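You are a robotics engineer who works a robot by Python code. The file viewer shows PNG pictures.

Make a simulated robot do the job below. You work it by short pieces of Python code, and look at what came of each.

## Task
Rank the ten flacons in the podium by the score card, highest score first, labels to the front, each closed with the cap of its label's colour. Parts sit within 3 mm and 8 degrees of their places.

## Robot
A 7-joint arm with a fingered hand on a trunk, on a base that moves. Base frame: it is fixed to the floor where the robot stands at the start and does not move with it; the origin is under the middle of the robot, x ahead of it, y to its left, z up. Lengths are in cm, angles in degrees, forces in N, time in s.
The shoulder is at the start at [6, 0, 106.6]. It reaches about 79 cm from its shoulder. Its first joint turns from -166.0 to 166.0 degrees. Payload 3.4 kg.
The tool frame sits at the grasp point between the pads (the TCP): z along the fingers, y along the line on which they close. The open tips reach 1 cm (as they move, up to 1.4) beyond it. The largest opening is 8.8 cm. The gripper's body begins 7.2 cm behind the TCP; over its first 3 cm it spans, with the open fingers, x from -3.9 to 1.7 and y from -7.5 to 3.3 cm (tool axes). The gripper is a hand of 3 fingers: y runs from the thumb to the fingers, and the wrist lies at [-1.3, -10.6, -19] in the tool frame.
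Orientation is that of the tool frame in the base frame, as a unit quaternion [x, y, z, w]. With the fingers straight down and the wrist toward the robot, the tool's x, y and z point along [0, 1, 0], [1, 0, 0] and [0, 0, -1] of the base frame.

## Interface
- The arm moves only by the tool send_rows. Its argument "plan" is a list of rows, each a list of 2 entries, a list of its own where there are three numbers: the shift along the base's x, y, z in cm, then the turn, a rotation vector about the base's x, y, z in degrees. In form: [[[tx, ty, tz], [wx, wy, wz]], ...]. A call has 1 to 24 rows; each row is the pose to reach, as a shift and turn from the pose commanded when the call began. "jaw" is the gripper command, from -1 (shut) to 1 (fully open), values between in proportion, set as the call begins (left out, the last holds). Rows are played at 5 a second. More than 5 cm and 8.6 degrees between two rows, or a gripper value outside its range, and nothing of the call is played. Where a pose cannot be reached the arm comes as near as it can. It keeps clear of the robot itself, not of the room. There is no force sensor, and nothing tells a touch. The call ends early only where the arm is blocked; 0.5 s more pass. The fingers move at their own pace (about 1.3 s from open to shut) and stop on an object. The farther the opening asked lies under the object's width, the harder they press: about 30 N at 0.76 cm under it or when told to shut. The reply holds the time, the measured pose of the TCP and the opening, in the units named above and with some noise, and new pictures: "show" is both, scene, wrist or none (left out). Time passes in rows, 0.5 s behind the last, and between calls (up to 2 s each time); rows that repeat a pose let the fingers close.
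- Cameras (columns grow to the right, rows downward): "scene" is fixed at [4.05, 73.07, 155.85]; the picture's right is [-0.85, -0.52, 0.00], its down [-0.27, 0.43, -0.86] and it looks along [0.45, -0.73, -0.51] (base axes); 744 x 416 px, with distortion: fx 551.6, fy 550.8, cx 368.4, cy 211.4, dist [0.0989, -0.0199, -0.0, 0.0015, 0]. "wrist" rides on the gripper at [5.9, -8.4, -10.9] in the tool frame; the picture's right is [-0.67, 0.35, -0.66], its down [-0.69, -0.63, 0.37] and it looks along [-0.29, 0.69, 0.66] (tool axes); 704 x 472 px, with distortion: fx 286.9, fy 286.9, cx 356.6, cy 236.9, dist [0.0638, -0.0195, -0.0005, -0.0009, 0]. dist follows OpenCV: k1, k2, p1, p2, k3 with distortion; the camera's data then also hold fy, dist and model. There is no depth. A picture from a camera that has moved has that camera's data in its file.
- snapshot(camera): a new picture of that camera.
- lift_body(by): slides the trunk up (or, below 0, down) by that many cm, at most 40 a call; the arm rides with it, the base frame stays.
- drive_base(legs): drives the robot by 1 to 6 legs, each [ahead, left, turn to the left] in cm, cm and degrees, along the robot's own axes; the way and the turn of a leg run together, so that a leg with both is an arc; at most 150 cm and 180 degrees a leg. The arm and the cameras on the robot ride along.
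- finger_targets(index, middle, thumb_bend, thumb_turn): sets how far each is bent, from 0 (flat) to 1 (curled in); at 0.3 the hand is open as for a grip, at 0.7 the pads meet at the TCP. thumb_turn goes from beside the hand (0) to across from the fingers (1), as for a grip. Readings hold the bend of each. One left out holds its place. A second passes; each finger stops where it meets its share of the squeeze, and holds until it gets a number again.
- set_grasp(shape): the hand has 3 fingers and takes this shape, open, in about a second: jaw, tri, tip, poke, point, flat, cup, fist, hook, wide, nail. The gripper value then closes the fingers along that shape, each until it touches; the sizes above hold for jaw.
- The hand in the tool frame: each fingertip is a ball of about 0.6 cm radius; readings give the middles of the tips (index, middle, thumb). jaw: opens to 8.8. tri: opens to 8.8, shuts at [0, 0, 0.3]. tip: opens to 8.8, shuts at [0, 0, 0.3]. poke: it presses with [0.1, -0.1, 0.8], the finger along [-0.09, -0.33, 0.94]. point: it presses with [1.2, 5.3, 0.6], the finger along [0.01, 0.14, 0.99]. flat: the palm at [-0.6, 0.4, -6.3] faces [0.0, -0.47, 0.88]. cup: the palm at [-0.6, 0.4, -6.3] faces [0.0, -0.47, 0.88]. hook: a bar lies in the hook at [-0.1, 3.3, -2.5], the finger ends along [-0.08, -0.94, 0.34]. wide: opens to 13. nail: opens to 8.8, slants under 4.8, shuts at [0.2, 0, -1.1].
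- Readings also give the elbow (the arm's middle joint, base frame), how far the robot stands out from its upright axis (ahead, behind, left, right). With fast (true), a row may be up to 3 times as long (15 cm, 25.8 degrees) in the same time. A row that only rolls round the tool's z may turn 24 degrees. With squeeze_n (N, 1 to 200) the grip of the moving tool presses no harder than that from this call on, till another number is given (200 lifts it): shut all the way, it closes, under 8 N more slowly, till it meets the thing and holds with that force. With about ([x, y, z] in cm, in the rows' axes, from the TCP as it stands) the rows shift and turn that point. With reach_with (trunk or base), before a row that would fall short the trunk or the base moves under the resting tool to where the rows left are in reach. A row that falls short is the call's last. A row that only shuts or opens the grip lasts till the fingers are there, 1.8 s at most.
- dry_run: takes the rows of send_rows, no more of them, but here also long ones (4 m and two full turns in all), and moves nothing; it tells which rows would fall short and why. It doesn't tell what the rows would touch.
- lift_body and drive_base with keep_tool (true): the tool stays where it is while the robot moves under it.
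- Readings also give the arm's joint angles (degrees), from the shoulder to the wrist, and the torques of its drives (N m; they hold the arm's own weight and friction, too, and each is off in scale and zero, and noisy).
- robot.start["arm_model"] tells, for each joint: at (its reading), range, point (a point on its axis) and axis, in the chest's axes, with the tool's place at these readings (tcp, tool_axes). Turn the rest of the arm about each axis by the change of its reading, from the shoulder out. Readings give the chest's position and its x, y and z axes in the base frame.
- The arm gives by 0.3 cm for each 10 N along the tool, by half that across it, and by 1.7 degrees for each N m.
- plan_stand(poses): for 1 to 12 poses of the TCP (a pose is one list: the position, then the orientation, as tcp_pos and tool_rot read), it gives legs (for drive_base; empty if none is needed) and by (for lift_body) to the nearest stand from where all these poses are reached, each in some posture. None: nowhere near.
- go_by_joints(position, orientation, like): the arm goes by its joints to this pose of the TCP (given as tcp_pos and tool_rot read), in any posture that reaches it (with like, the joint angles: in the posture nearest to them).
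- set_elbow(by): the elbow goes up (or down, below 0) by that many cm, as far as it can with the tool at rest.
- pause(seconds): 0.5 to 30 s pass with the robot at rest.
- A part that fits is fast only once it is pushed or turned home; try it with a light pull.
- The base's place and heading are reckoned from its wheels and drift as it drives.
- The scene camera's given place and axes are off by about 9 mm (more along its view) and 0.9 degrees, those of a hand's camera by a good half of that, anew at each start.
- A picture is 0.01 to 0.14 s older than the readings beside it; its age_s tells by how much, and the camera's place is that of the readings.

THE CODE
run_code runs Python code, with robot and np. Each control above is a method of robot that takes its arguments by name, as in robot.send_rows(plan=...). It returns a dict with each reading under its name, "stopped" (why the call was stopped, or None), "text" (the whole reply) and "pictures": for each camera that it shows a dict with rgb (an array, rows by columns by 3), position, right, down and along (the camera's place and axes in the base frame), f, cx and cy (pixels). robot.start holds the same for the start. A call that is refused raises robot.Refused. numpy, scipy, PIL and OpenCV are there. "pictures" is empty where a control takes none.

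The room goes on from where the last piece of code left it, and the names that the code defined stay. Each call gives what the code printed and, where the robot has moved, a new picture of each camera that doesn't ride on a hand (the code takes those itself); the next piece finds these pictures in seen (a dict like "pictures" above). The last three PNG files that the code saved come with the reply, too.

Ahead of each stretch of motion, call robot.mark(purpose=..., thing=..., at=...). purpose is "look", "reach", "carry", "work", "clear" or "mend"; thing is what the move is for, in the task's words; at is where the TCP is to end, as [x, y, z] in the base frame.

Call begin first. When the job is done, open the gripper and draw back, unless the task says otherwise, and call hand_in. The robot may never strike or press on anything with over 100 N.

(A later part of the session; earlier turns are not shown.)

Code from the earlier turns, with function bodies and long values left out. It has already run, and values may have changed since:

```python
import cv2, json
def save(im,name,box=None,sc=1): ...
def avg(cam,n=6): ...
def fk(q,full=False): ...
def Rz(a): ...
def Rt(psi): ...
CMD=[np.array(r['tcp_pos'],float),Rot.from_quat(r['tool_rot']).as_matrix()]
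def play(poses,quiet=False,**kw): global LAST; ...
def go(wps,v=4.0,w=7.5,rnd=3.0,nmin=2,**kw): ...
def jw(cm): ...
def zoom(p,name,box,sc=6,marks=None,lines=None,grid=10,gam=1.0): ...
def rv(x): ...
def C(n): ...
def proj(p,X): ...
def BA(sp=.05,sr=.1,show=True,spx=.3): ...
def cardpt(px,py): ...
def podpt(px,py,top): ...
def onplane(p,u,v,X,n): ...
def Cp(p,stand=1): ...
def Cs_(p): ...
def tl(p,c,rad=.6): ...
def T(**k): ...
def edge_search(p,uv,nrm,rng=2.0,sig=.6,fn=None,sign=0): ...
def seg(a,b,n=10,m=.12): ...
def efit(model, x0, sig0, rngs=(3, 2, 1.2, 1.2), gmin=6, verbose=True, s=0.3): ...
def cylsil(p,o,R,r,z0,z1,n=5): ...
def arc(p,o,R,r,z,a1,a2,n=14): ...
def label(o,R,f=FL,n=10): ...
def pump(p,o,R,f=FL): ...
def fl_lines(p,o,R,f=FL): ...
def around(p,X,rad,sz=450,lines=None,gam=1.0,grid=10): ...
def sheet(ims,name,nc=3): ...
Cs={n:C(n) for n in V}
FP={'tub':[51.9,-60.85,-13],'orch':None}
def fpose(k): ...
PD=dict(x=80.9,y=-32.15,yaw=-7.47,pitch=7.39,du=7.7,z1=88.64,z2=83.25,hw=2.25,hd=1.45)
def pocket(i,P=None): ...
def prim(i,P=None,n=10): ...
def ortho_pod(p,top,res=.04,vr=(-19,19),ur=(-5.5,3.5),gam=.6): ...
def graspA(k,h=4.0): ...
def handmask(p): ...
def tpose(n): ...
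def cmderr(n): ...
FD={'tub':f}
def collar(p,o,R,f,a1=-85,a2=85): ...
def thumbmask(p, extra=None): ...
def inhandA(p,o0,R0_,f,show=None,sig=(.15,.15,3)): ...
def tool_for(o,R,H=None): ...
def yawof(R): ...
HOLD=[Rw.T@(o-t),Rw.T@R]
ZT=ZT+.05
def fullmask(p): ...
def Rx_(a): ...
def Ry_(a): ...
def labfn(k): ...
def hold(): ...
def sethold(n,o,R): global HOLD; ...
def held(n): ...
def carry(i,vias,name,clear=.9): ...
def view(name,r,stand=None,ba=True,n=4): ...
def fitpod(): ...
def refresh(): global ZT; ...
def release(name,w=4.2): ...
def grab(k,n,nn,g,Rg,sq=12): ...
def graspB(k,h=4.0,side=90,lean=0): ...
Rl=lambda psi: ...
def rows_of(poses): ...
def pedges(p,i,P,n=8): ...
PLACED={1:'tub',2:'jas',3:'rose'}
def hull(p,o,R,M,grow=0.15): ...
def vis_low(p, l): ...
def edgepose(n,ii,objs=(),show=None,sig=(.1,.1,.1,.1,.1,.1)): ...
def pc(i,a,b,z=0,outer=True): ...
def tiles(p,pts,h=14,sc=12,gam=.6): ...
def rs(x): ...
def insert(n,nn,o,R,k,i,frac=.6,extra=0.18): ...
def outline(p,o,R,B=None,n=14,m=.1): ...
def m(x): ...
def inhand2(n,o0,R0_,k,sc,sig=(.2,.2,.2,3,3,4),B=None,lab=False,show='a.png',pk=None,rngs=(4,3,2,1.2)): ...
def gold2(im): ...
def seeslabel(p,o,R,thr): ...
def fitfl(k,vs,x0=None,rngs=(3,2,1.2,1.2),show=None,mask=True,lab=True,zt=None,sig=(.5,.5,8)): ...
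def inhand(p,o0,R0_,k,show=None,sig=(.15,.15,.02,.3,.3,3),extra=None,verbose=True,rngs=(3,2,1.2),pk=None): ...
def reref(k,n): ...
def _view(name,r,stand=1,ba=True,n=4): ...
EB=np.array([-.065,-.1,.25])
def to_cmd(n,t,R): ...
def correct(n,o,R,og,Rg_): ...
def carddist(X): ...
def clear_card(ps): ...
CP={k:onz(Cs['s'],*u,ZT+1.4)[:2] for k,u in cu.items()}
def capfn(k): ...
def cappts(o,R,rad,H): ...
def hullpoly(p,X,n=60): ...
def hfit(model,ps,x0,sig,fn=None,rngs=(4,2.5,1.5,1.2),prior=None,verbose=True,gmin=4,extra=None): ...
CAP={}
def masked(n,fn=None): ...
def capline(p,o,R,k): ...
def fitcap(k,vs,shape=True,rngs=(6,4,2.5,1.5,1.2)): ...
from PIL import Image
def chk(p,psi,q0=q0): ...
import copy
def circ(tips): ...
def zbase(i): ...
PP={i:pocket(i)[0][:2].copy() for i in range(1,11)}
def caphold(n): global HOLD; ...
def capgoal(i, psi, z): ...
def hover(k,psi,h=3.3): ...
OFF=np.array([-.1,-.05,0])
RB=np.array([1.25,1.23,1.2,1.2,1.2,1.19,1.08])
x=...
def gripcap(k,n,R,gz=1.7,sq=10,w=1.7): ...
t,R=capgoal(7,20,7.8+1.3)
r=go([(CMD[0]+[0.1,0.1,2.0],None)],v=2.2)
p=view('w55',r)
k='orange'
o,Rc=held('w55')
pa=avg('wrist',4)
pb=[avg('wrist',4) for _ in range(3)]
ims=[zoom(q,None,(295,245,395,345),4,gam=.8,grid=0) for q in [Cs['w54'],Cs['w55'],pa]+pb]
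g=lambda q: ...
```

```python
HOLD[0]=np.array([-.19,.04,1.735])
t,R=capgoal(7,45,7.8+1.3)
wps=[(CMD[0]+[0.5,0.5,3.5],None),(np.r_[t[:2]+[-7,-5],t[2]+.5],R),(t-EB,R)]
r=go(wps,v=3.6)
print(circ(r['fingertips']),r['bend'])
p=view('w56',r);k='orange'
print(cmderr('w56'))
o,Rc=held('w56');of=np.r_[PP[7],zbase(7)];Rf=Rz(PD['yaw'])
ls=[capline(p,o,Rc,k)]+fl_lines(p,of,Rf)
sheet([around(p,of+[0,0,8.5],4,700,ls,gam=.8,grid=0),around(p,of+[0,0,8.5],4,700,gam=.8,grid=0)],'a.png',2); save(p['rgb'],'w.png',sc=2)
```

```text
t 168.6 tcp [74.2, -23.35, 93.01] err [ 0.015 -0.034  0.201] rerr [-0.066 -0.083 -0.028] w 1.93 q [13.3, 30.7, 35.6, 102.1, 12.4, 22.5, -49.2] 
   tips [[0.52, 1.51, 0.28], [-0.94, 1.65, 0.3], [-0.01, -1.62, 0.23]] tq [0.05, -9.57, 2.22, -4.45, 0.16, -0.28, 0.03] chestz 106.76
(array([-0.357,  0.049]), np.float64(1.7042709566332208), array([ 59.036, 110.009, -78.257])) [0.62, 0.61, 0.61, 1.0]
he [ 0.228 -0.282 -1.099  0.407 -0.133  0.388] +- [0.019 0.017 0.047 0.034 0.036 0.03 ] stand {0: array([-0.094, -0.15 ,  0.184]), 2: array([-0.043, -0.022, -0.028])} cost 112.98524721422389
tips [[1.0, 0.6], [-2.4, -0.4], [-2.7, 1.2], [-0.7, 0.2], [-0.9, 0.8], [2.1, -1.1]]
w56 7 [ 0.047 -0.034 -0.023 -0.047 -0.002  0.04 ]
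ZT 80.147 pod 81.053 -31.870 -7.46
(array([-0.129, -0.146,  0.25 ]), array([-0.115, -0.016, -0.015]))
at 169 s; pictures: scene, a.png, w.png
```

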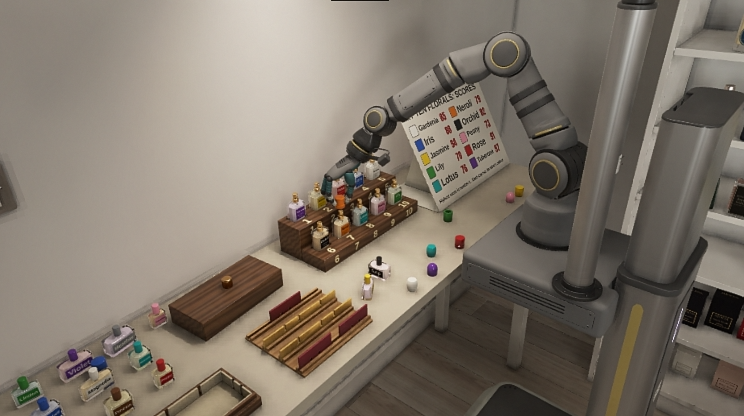

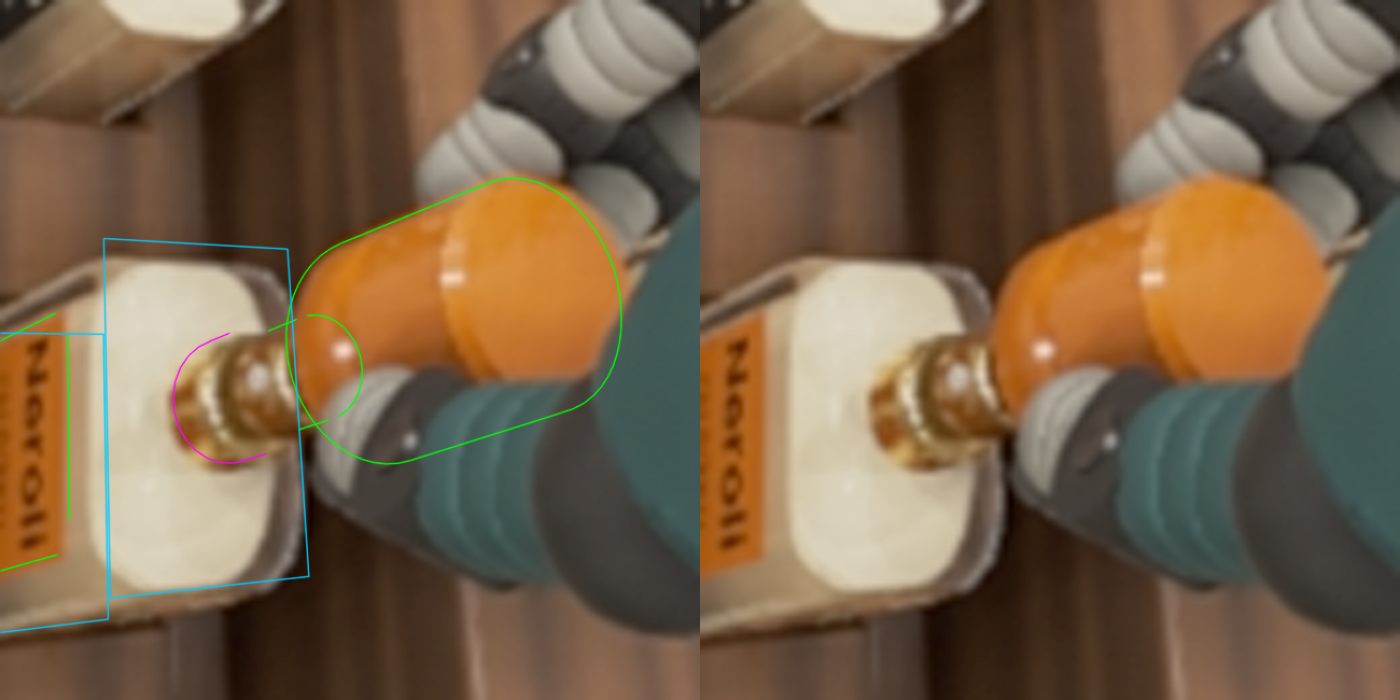

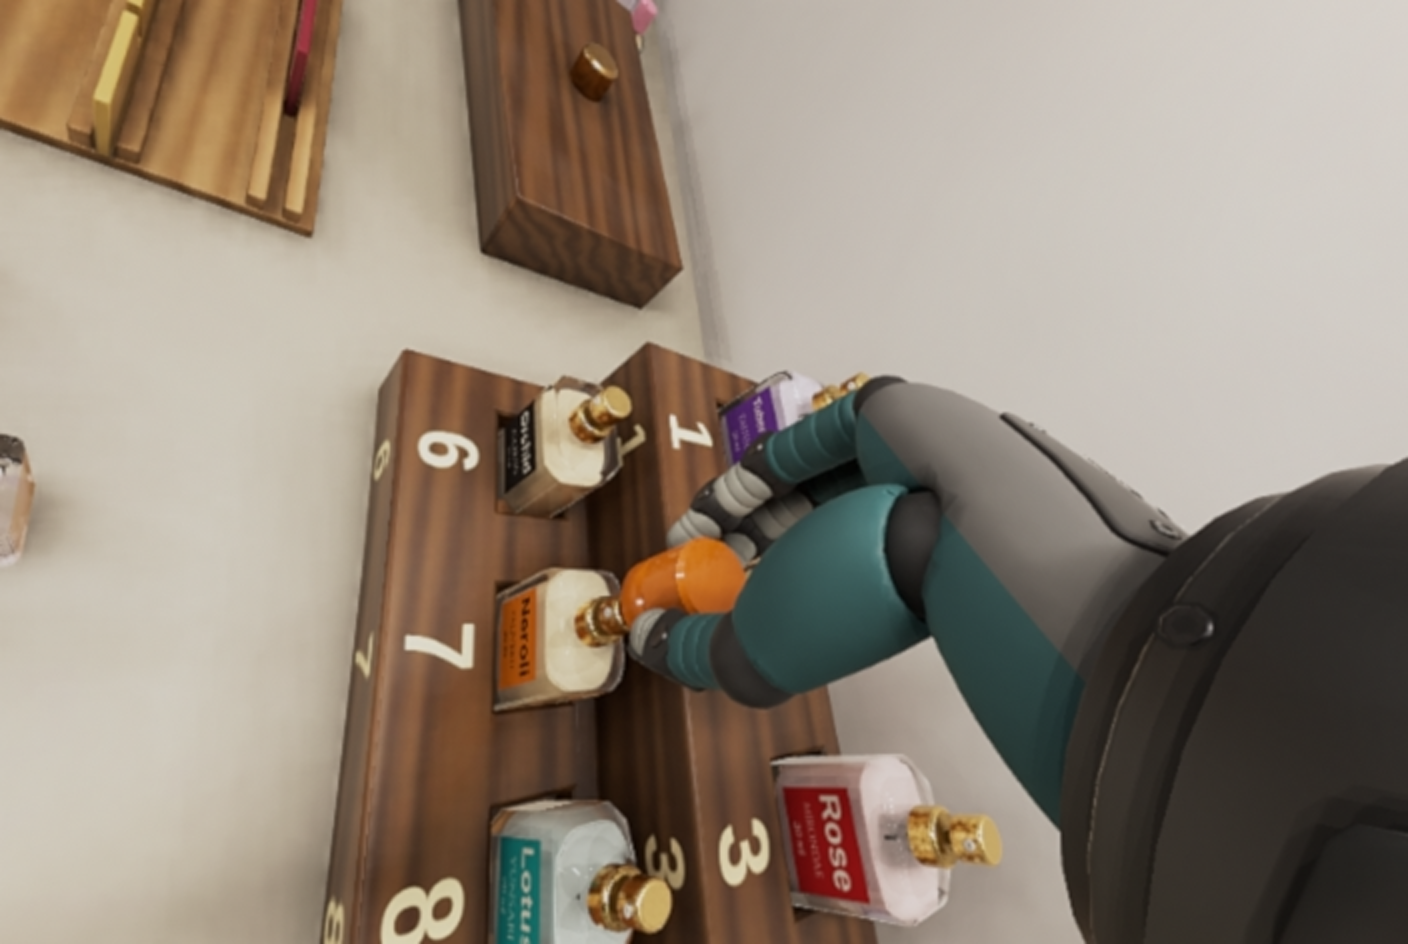

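```python
def capmask(p,o,R,k,grow=3):
    M=np.zeros((472,704),np.uint8);cv2.fillPoly(M,[np.round(capline(p,o,R,k)).astype(np.int32)],1)
    return cv2.dilate(M,np.ones((2*grow+1,)*2,np.uint8))>0
XM={}
XM['w56']=capmask(Cs['w56'],*held('w56'),'orange')
def pv(n):
    p=masked(n)
    if n in XM: p['mask']=p['mask']|XM[n]
    return p
def inview(p,X,m=25):
    u=proj(p,X)[0]; return ((X-p['position'])@p['along']>3) and m<u[0]<704-m and m<u[1]<472-m and not p['mask'][int(u[1]),int(u[0])]
def fitp(i,vs,show=None):
    k=PLACED[i];ps=[pv(n) for n in vs];ps=[p for p in ps if inview(p,np.r_[PP[i],zbase(i)+5.8])]
    ims=fitfl(k,ps,x0=np.r_[PP[i],PD['yaw']],zt=zbase(i),mask=False,sig=(.3,.3,4))
    o=np.r_[FP[k][:2],zbase(i)];R=Rz(FP[k][2]);PP[i]=FP[k][:2].copy()
    print(i,k,'off pocket centre',(o-pocket(i)[0])[:2]@pocket(i)[1][:2,:2],'yaw',FP[k][2]-PD['yaw'])
    return [around(p,o+[0,0,5.5],3.6,400,fl_lines(p,o,R,FD[k]),grid=0) for p in ps]
ims=fitp(7,['w50','w53','w55','w56']);sheet(ims,'a.png',4)
fitp(7,['w56'])
def fitheld(k,vs,fn='auto',rngs=(2.5,1.5,1.2),sig=(.15,.15,.05,3,3),top=None):
    global HOLD
    c=CAP[k];ps=[]
    for n in vs:
        p=masked(n,thumbmask);ps.append(p)
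    h0=HOLD[0].copy();R0h=HOLD[1].copy();piv=np.array([0,0,1.45])
    def pose(x):
        Rh=rv([x[3],x[4],0])@R0h; return h0+R0h@piv+x[:3]-Rh@piv,Rh
    # express the views in the tool frame
    qs=[]
    for n,p in zip(vs,ps):
        t,Rw=tpose(n);q=dict(p);q['position']=Rw.T@(p['position']-t)
        for a in('right','down','along'): q[a]=Rw.T@p[a]
        q['nh']=90;qs.append(q)
    x,tg=hfit(lambda x:cappts(*pose(x[:5]),c['rad']+x[5],c['H']),qs,np.zeros(6),list(sig)+[.03],capfn(k) if fn=='auto' else fn,rngs)
    HOLD=list(pose(x[:5]));print('HOLD',HOLD[0],'axis in tool',HOLD[1][:,2])
    return [around(q,HOLD[0]+HOLD[1][:,2]*1.4,2.6,450,[capline(q,*HOLD,k)],gam=.8,grid=0) for q in qs]
H0=copy.deepcopy(HOLD)
ims=fitheld('orange',['w55']);HOLD=copy.deepcopy(H0)
ims+=fitheld('orange',['w56']);HOLD=copy.deepcopy(H0)
ims+=fitheld('orange',['w55','w56'],fn=None);HOLD=copy.deepcopy(H0)
sheet(ims,'b.png',4)
```

```text
fit [ 74.225 -23.621  -8.61    1.686   4.34    1.467   1.379   7.902] 
  sd [0.007 0.006 0.273 0.009 0.007 0.006 0.009 0.01 ] n 242 / 312 med 0.17
7 ner off pocket centre [-0.053 -0.099] yaw -1.1501596896486594
fit [ 74.223 -23.606  -8.389   1.607   4.256   1.474   1.344   7.8  ] 
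  sd [0.008 0.007 0.329 0.031 0.028 0.006 0.013 0.02 ] n 55 / 78 med 0.08
7 ner off pocket centre [-0.057 -0.085] yaw -0.9299692120659246
hfit [-0.107  0.001 -0.039  1.261 -1.06   0.051] sd [0.031 0.036 0.046 1.575 0.772 0.02 ] n 36 med 0.27
HOLD [-0.324  0.009  1.696] axis in tool [ 0.016  0.021 -1.   ]
hfit [-0.055  0.057 -0.031  1.065  3.121  0.036] sd [0.029 0.035 0.046 1.343 0.847 0.016] n 43 med 0.25
HOLD [-0.166  0.07   1.702] axis in tool [-0.057  0.018 -0.998]
hfit [-0.095 -0.013 -0.048  0.629 -1.504  0.079] sd [0.029 0.035 0.046 1.197 0.632 0.015] n 86 med 0.29
HOLD [-0.323  0.011  1.687] axis in tool [ 0.024  0.01  -1.   ]
at 169 s; pictures: a.png, b.png
```

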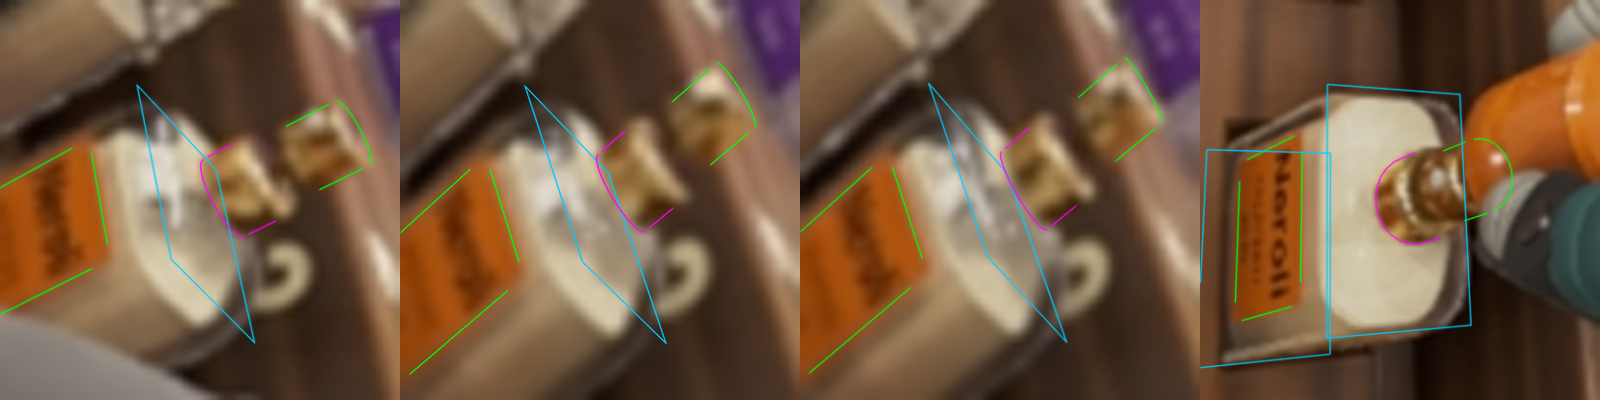

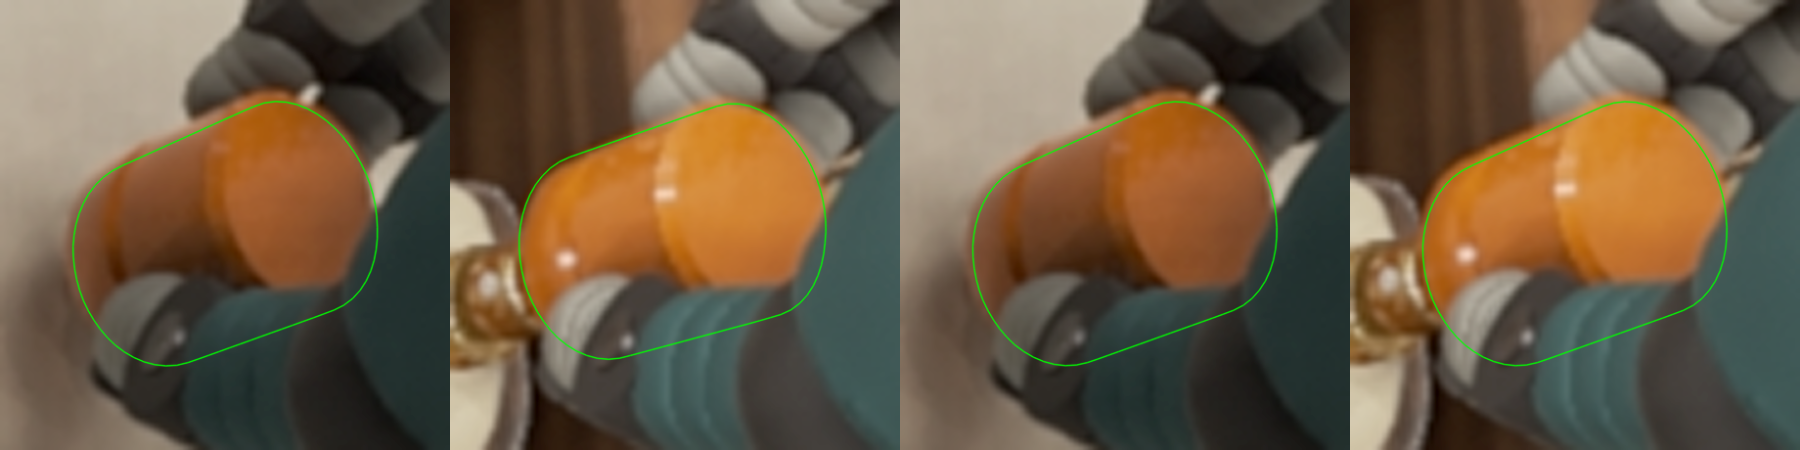

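```python
def toolview(n,mask=thumbmask):
    p=masked(n,mask);t,Rw=tpose(n);q=dict(p);q['position']=Rw.T@(p['position']-t)
    for a in('right','down','along'): q[a]=Rw.T@p[a]
    q['nh']=90;return q
def plane(p,c,R,half=1.8,n=450,gam=.8):
    g=np.linspace(-half,half,n);X=np.stack(np.meshgrid(g,g),2).reshape(-1,2);X=np.c_[X,np.zeros(len(X))]@R.T+c
    uv=proj(p,X).reshape(n,n,2).astype(np.float32);im=cv2.remap(p['rgb'],uv[...,0],uv[...,1],cv2.INTER_CUBIC)
    im=(255*(im/255.)**gam).astype(np.uint8)
    for r_ in (1.0,1.2): cv2.circle(im,(n//2,n//2),int(r_/half*n/2),(0,255,0),1,cv2.LINE_AA)
    return im
t,Rw=tpose('w53');c=Rw.T@(np.r_[CP['orange'],ZT+2.72]-t)
ims=[plane(toolview('w53'),c,np.eye(3))]
for n in('w55','w56'): ims.append(plane(toolview(n),np.array([-.25,.04,1.735-2.72]),np.eye(3)))
ims+=[plane(toolview('w53'),c+[0,0,2.72],np.eye(3))]
for n in('w55','w56'): ims.append(plane(toolview(n),np.array([-.25,.04,1.735]),np.eye(3)))
sheet(ims,'a.png',3)
```

```text
at 169 s; pictures: a.png
```

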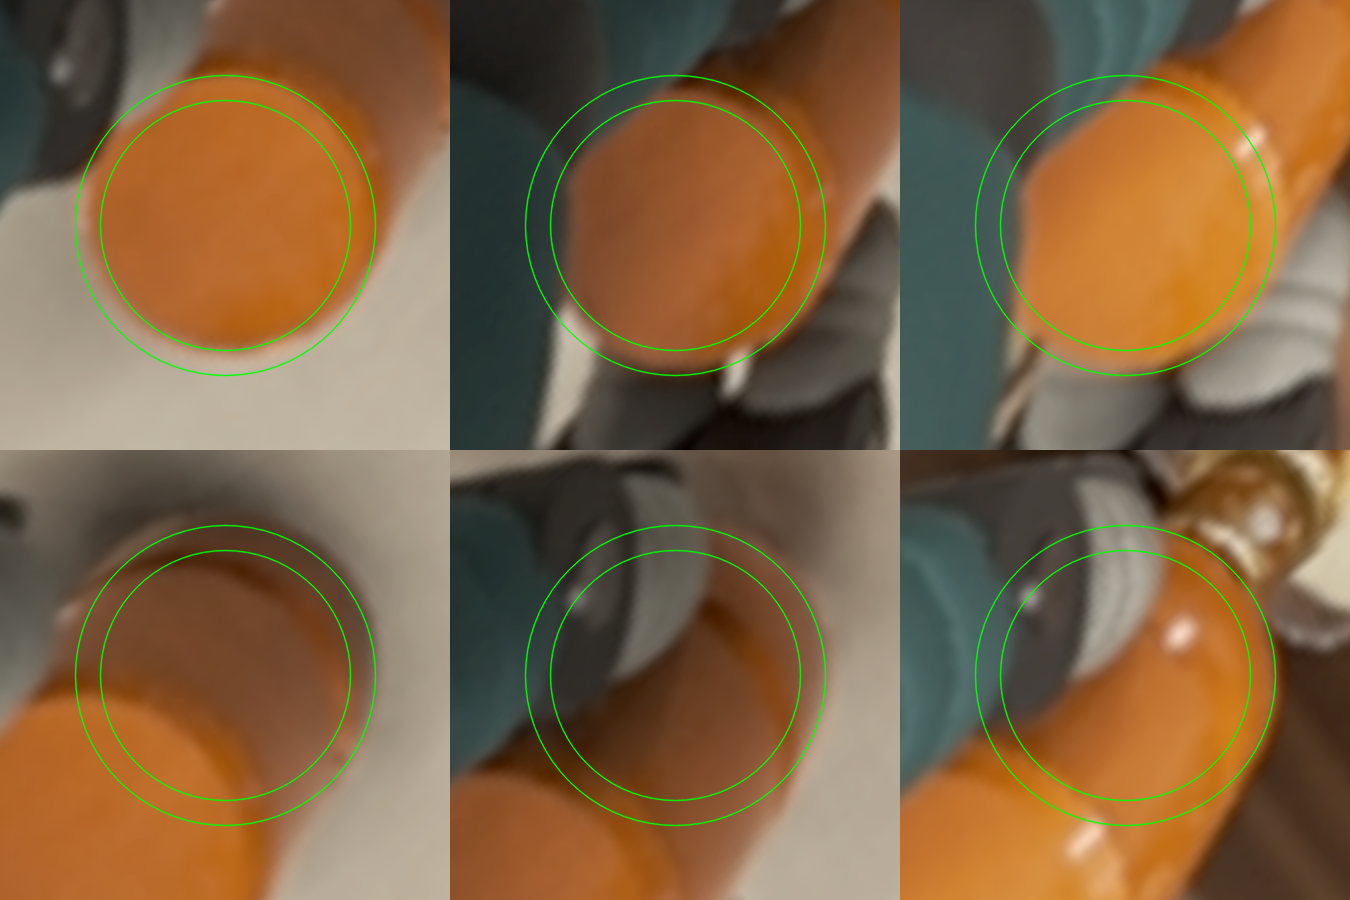

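```python
EB=np.array([-.11,-.125,.25])
HOLD=[np.array([-.23,.05,1.735]),H0[1].copy()]
PP[7]=np.array([74.224,-23.612])
def capcmd(n,i,z):
    o,Rc=held(n);a=np.degrees(np.arctan2(Rc[1,0],Rc[0,0]))
    return correct(n,o,Rc,np.r_[PP[i],zbase(i)+z],Rz(a))
c1=capcmd('w56',7,8.3);c2=capcmd('w56',7,6.6);print(c1[0]-CMD[0],c2[0]-CMD[0])
r=go([c1,c2],v=1.0,rnd=.3)
p=view('w57',r);o,Rc=held('w57');of=np.r_[PP[7],zbase(7)];print('foot rel',o-of,cmderr('w57'))
ls=[capline(p,o,Rc,'orange')]+fl_lines(p,of,Rz(FP['ner'][2]))
sheet([around(p,of+[0,0,7],3.6,700,ls,gam=.8,grid=0),around(p,of+[0,0,7],3.6,700,gam=.8,grid=0)],'a.png',2)
```

```text
[-0.047 -0.035 -0.79 ] [-0.047 -0.035 -2.49 ]
t 169.9 tcp [74.06, -23.3, 90.59] err [-0.078  0.051  0.271] rerr [-0.112 -0.029 -0.019] w 1.88 q [12.9, 34.1, 35.2, 102.8, 11.8, 19.0, -50.3] 
   tips [[0.45, 1.39, 0.28], [-0.94, 1.65, 0.3], [-0.01, -1.62, 0.23]] tq [0.09, -9.52, 2.46, -4.21, 0.12, -0.3, 0.02] chestz 106.76
he [ 0.226 -0.282 -1.102  0.405 -0.134  0.386] +- [0.019 0.017 0.046 0.034 0.036 0.03 ] stand {0: array([-0.094, -0.152,  0.184]), 2: array([-0.042, -0.022, -0.029])} cost 114.78750382269216
tips [[1.0, 0.6], [-2.4, -0.4], [-2.8, 1.2], [-0.8, 0.2], [-1.0, 0.8], [2.0, -1.1]]
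w57 6 [ 0.055  0.032 -0.008  0.019 -0.006 -0.018]
ZT 80.151 pod 81.052 -31.873 -7.46
foot rel [0.026 0.041 6.636] (array([-0.087, -0.085,  0.291]), array([-0.165,  0.101, -0.05 ]))
at 170 s; pictures: scene, a.png
```

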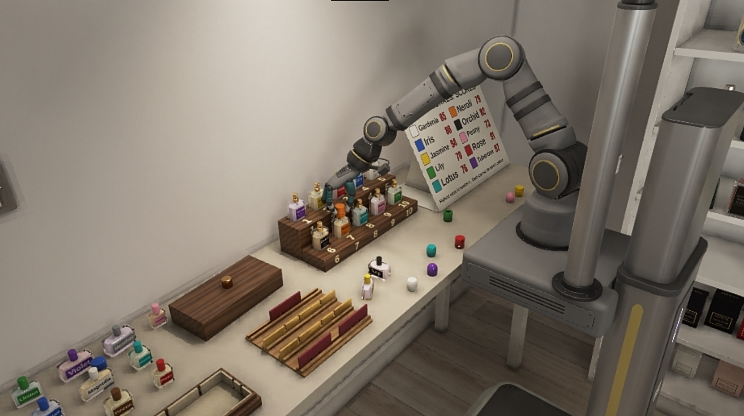

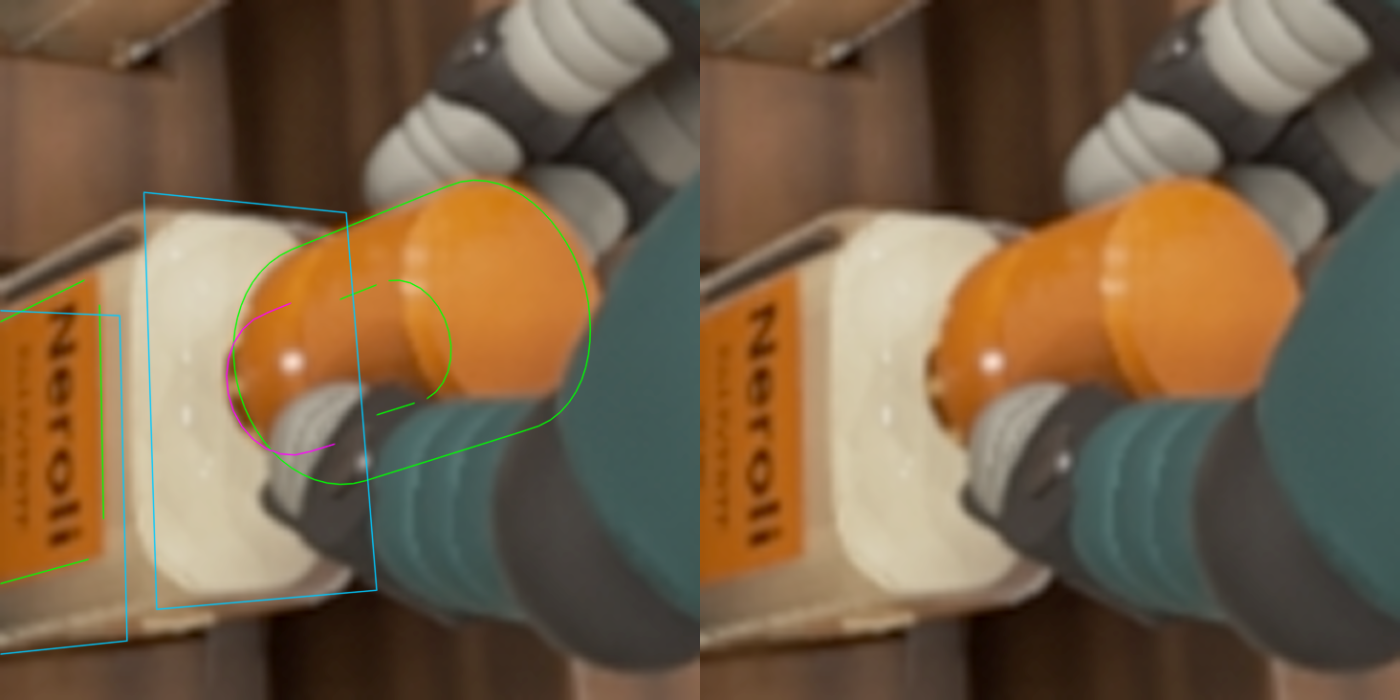

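```python
def look(n,r,i,k,show=True):
    p=view(n,r);o,Rc=held(n);of=np.r_[PP[i],zbase(i)];print('foot rel',o-of,cmderr(n))
    ls=[capline(p,o,Rc,k)]+fl_lines(p,of,Rz(FP[PLACED[i]][2]))
    ims=[around(p,of+[0,0,6.5],3.6,600,ls,gam=.8,grid=0),around(p,of+[0,0,6.5],3.6,600,gam=.8,grid=0)]
    if show: sheet(ims,'a.png',2)
    return ims
robot.mark(purpose='work',thing='orange cap',at=(CMD[0]-[0,0,1.2]).round(1).tolist())
r=go([(CMD[0]+[0,0,-1.0],None)],v=.5)
look('w58',r,7,'orange');
```

```text
t 171.3 tcp [74.14, -23.39, 89.77] err [ 0.002 -0.039  0.451] rerr [-0.05  -0.179 -0.019] w 1.82 q [12.9, 35.4, 35.2, 102.8, 11.5, 17.7, -50.9] 
   tips [[0.51, 1.39, 0.33], [-0.9, 1.44, 0.3], [-0.03, -1.74, 0.29]] tq [0.69, -7.53, 0.98, -2.92, -0.15, -0.22, -0.05] chestz 106.77
he [ 0.224 -0.284 -1.107  0.403 -0.133  0.385] +- [0.019 0.017 0.046 0.034 0.035 0.029] stand {0: array([-0.096, -0.152,  0.183]), 2: array([-0.042, -0.022, -0.029])} cost 115.69273620714719
tips [[0.9, 0.6], [-2.5, -0.4], [-2.8, 1.2], [-0.8, 0.2], [-1.1, 0.7], [1.9, -1.1]]
w58 6 [ 0.023 -0.03  -0.025 -0.011  0.005  0.001]
ZT 80.156 pod 81.049 -31.873 -7.46
foot rel [0.055 0.03  5.805] (array([-0.065, -0.098,  0.467]), array([-0.129, -0.124,  0.01 ]))
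at 171 s; pictures: scene, a.png
```

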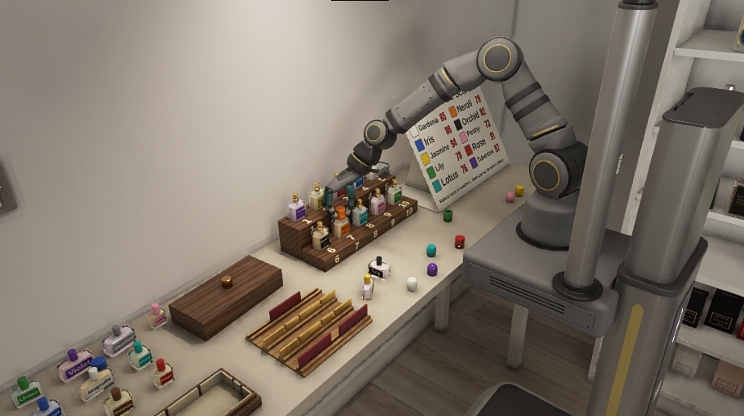

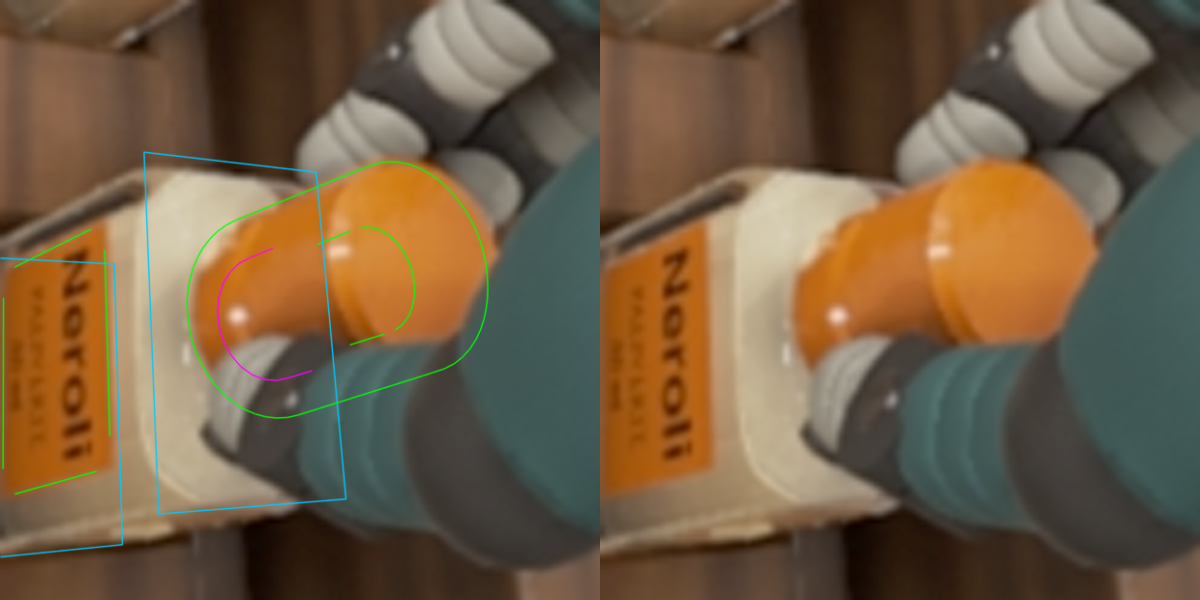

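```python
def force(r,tq0):
    q=np.array(r['joint angles']);J=np.array([(fk(q+np.eye(7)[i]*.05)[0]-fk(q-np.eye(7)[i]*.05)[0])/np.radians(.1)/100 for i in range(7)])
    d=np.array(r['joint torques'])-tq0; return -(J[:,2]@d)/(J[:,2]@J[:,2])
tq0=np.array([0.09,-9.52,2.46,-4.21,0.12,-0.3,0.02]);print(force(r,tq0))
r=go([(CMD[0]+[0,0,-.5],None)],v=.4);print('F',force(r,tq0))
look('w59',r,7,'orange');
```

```text
5.079062816782478
t 172.5 tcp [74.16, -23.38, 89.47] err [ 0.022 -0.029  0.651] rerr [-0.094 -0.285 -0.019] w 1.99 q [12.8, 35.8, 35.2, 102.8, 11.5, 17.3, -51.0] 
   tips [[0.5, 1.42, 0.34], [-1.02, 1.53, 0.27], [-0.08, -1.58, 0.13]] tq [0.48, -5.78, 0.05, -1.66, -0.32, -0.11, -0.11] chestz 106.65
F 9.463788590179457
he [ 0.22  -0.286 -1.115  0.401 -0.132  0.38 ] +- [0.019 0.017 0.046 0.033 0.035 0.029] stand {0: array([-0.099, -0.154,  0.182]), 2: array([-0.041, -0.022, -0.029])} cost 117.87125610885009
tips [[0.8, 0.6], [-2.6, -0.4], [-3.0, 1.2], [-0.9, 0.2], [-1.2, 0.7], [1.8, -1.2]]
w59 6 [ 0.072 -0.038 -0.024 -0.011 -0.015 -0.006]
ZT 80.166 pod 81.047 -31.872 -7.45
foot rel [0.028 0.047 5.616] (array([-0.095, -0.081,  0.788]), array([-0.114, -0.196, -0.042]))
at 173 s; pictures: scene, a.png
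```

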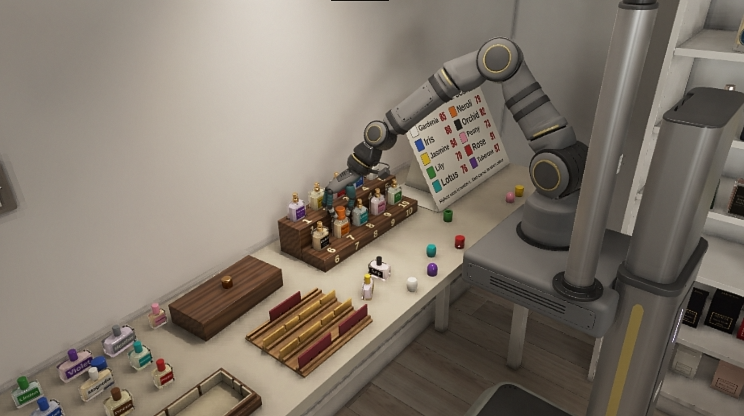

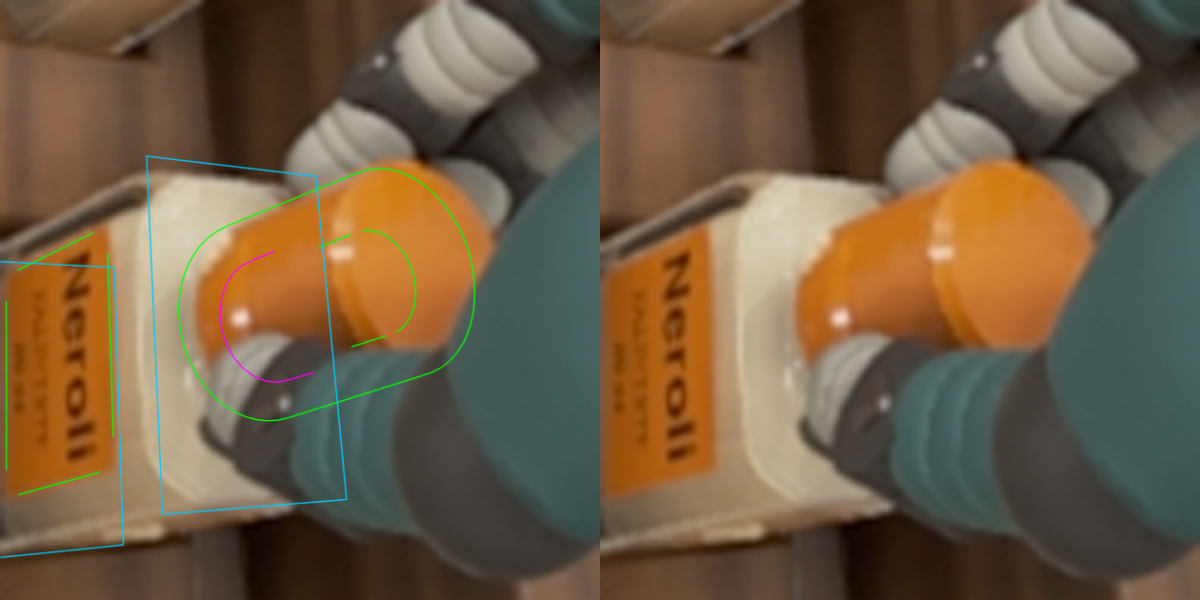

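```python
def capz(i,k,ps,z0=5.9,fn='auto',sxy=.02,rngs=(3,2,1.2),show=None):
    c=CAP[k];of=np.r_[PP[i],zbase(i)]
    x,_=hfit(lambda x:cappts(of+x[:3],np.eye(3),c['rad']+x[3],c['H']),ps,[0,0,z0,0],[sxy,sxy,.4,.03],capfn(k) if fn=='auto' else fn,rngs)
    return x,[around(p,of+[0,0,6.8],3,450,[capline(p,of+x[:3],np.eye(3),k)],gam=.8,grid=0) for p in ps]
ims=[]
for n in('w57','w58','w59'):
    x,im=capz(7,'orange',[masked(n,thumbmask)],z0=6.6 if n=='w57' else 5.9);ims+=im
sheet(ims,'a.png')
S=Cs_(avg('scene',8));Image.fromarray(zoom(S,None,(305,165,385,250),12,gam=.8)).save('b.png')
```

```text
hfit [0.001 0.001 6.814 0.001] sd [0.02  0.013 0.025 0.011] n 24 med 0.27
hfit [ 0.    -0.014  6.051  0.001] sd [0.02  0.013 0.025 0.012] n 23 med 0.29
hfit [ 0.    -0.017  6.04   0.004] sd [0.02  0.012 0.024 0.011] n 25 med 0.33
at 173 s; pictures: a.png, b.png
```

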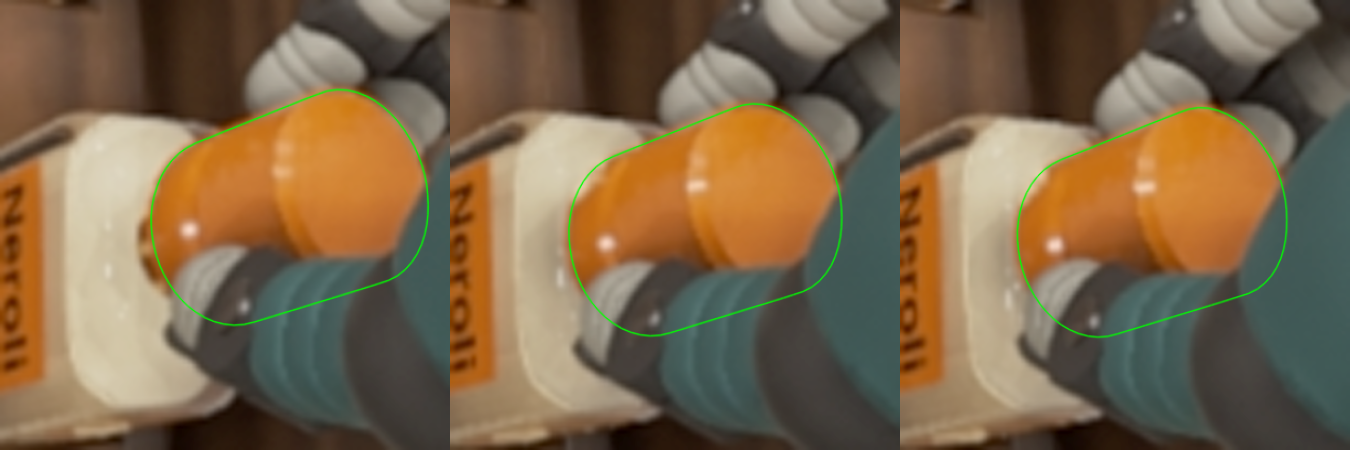

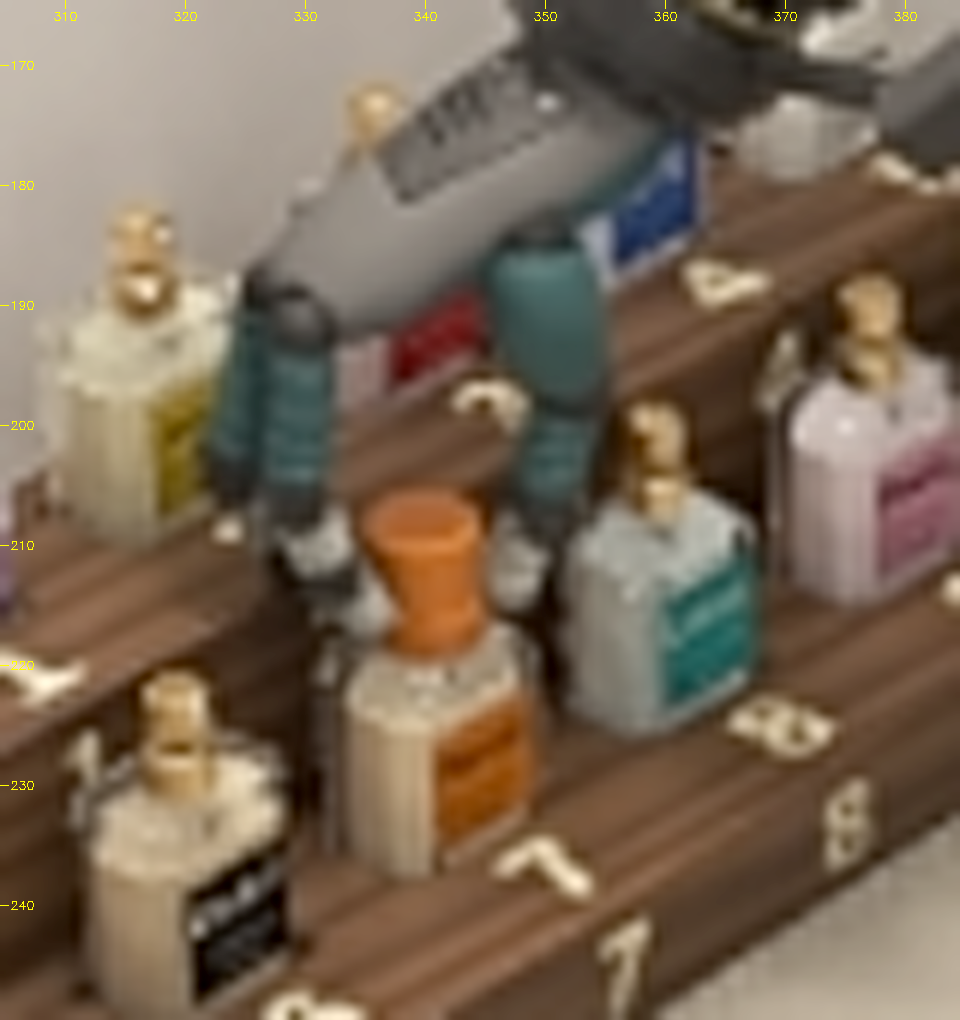

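```python
r=go([(CMD[0]+[0,0,-.5],None)],v=.3,jaw=jw(1.35),squeeze_n=25);print('F',force(r,tq0))
look('w60',r,7,'orange',False)
x,im=capz(7,'orange',[masked('w60',thumbmask)]);sheet(ims[2:]+im,'a.png')
```

```text
t 173.9 tcp [74.07, -23.35, 89.37] err [-0.068  0.001  1.051] rerr [-0.076 -0.54  -0.019] w 1.79 q [12.9, 36.0, 35.3, 103.0, 11.4, 16.8, -51.2] 
   tips [[0.48, 1.26, 0.23], [-0.89, 1.5, 0.14], [0.14, -1.45, 0.23]] tq [1.39, -2.33, -1.22, 0.74, -0.57, 0.52, -0.24] chestz 106.65
F 17.756705271020802
he [ 0.22  -0.287 -1.122  0.405 -0.134  0.378] +- [0.018 0.017 0.045 0.033 0.035 0.029] stand {0: array([-0.101, -0.157,  0.184]), 2: array([-0.042, -0.021, -0.028])} cost 119.24792115607691
tips [[0.8, 0.6], [-2.6, -0.4], [-3.0, 1.2], [-1.0, 0.2], [-1.3, 0.7], [1.7, -1.2]]
w60 6 [ 0.039 -0.017  0.056 -0.013 -0.004  0.022]
ZT 80.170 pod 81.044 -31.872 -7.45
foot rel [0.008 0.095 5.437] (array([-0.121, -0.034,  1.111]), array([-0.077, -0.42 , -0.085]))
hfit [ 0.004 -0.008  6.093 -0.028] sd [0.02  0.016 0.026 0.015] n 18 med 0.23
at 174 s; pictures: scene, a.png
```

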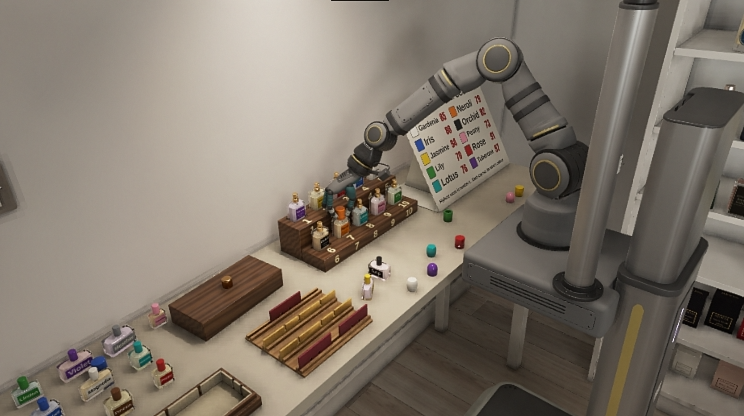

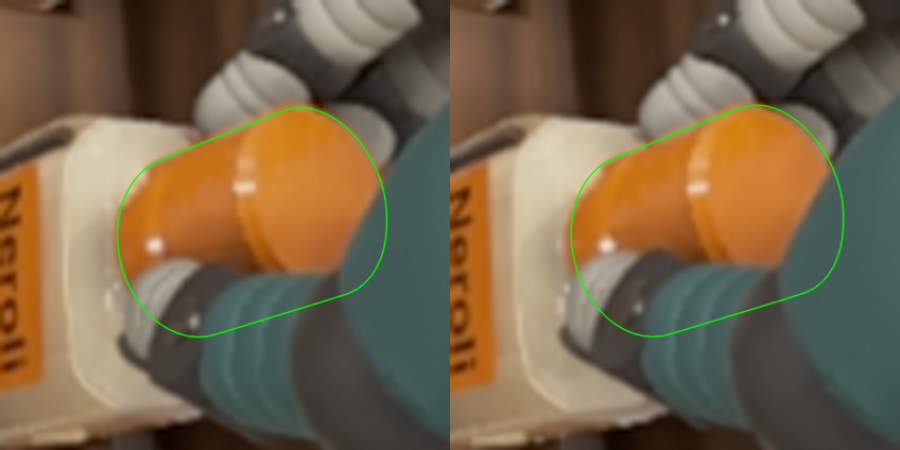

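```python
z_pressed=CMD[0].copy()
r=go([(CMD[0]+[0,0,1.45],None)],v=.7,squeeze_n=12);print('F',force(r,tq0))
look('w61',r,7,'orange',False)
x,im=capz(7,'orange',[masked('w61',thumbmask)],z0=6.4)
of=np.r_[PP[7],zbase(7)]
ims=[around(Cs[n],of+[0,0,5],4.5,600,[capline(Cs[n],of+[0,0,6.05],np.eye(3),'orange')]+fl_lines(Cs[n],of,Rz(FP['ner'][2]),FD['ner']),gam=.8,grid=0) for n in('w58','w61')]
sheet(ims,'a.png',2)
S2=Cs_(avg('scene',8));sheet([zoom(s,None,(320,190,365,245),12,gam=.8) for s in(S,S2)],'b.png',2)
```

```text
t 175.1 tcp [74.1, -23.51, 89.8] err [-0.038 -0.159  0.031] rerr [ 0.038  0.033 -0.125] w 1.78 q [13.1, 35.0, 35.3, 102.9, 11.5, 18.1, -50.7] 
   tips [[0.5, 1.38, 0.34], [-0.95, 1.45, 0.26], [0.14, -1.45, 0.23]] tq [0.41, -9.95, 2.79, -4.64, 0.17, -0.23, 0.01] chestz 106.52
F -1.2498508147114868
he [ 0.219 -0.287 -1.12   0.403 -0.134  0.377] +- [0.018 0.016 0.045 0.033 0.035 0.029] stand {0: array([-0.1  , -0.155,  0.182]), 2: array([-0.043, -0.022, -0.027])} cost 120.95082993839098
tips [[0.8, 0.6], [-2.6, -0.4], [-3.0, 1.2], [-1.0, 0.2], [-1.3, 0.7], [1.7, -1.2]]
w61 6 [-0.004  0.    -0.065 -0.051  0.013  0.059]
ZT 80.170 pod 81.044 -31.872 -7.46
foot rel [ 0.044 -0.017  5.962] (array([-0.072, -0.145,  0.188]), array([-0.111,  0.002, -0.039]))
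hfit [ 0.01  -0.037  6.441 -0.091] sd [0.02  0.016 0.028 0.016] n 20 med 0.39
at 175 s; pictures: scene, a.png, b.png
```

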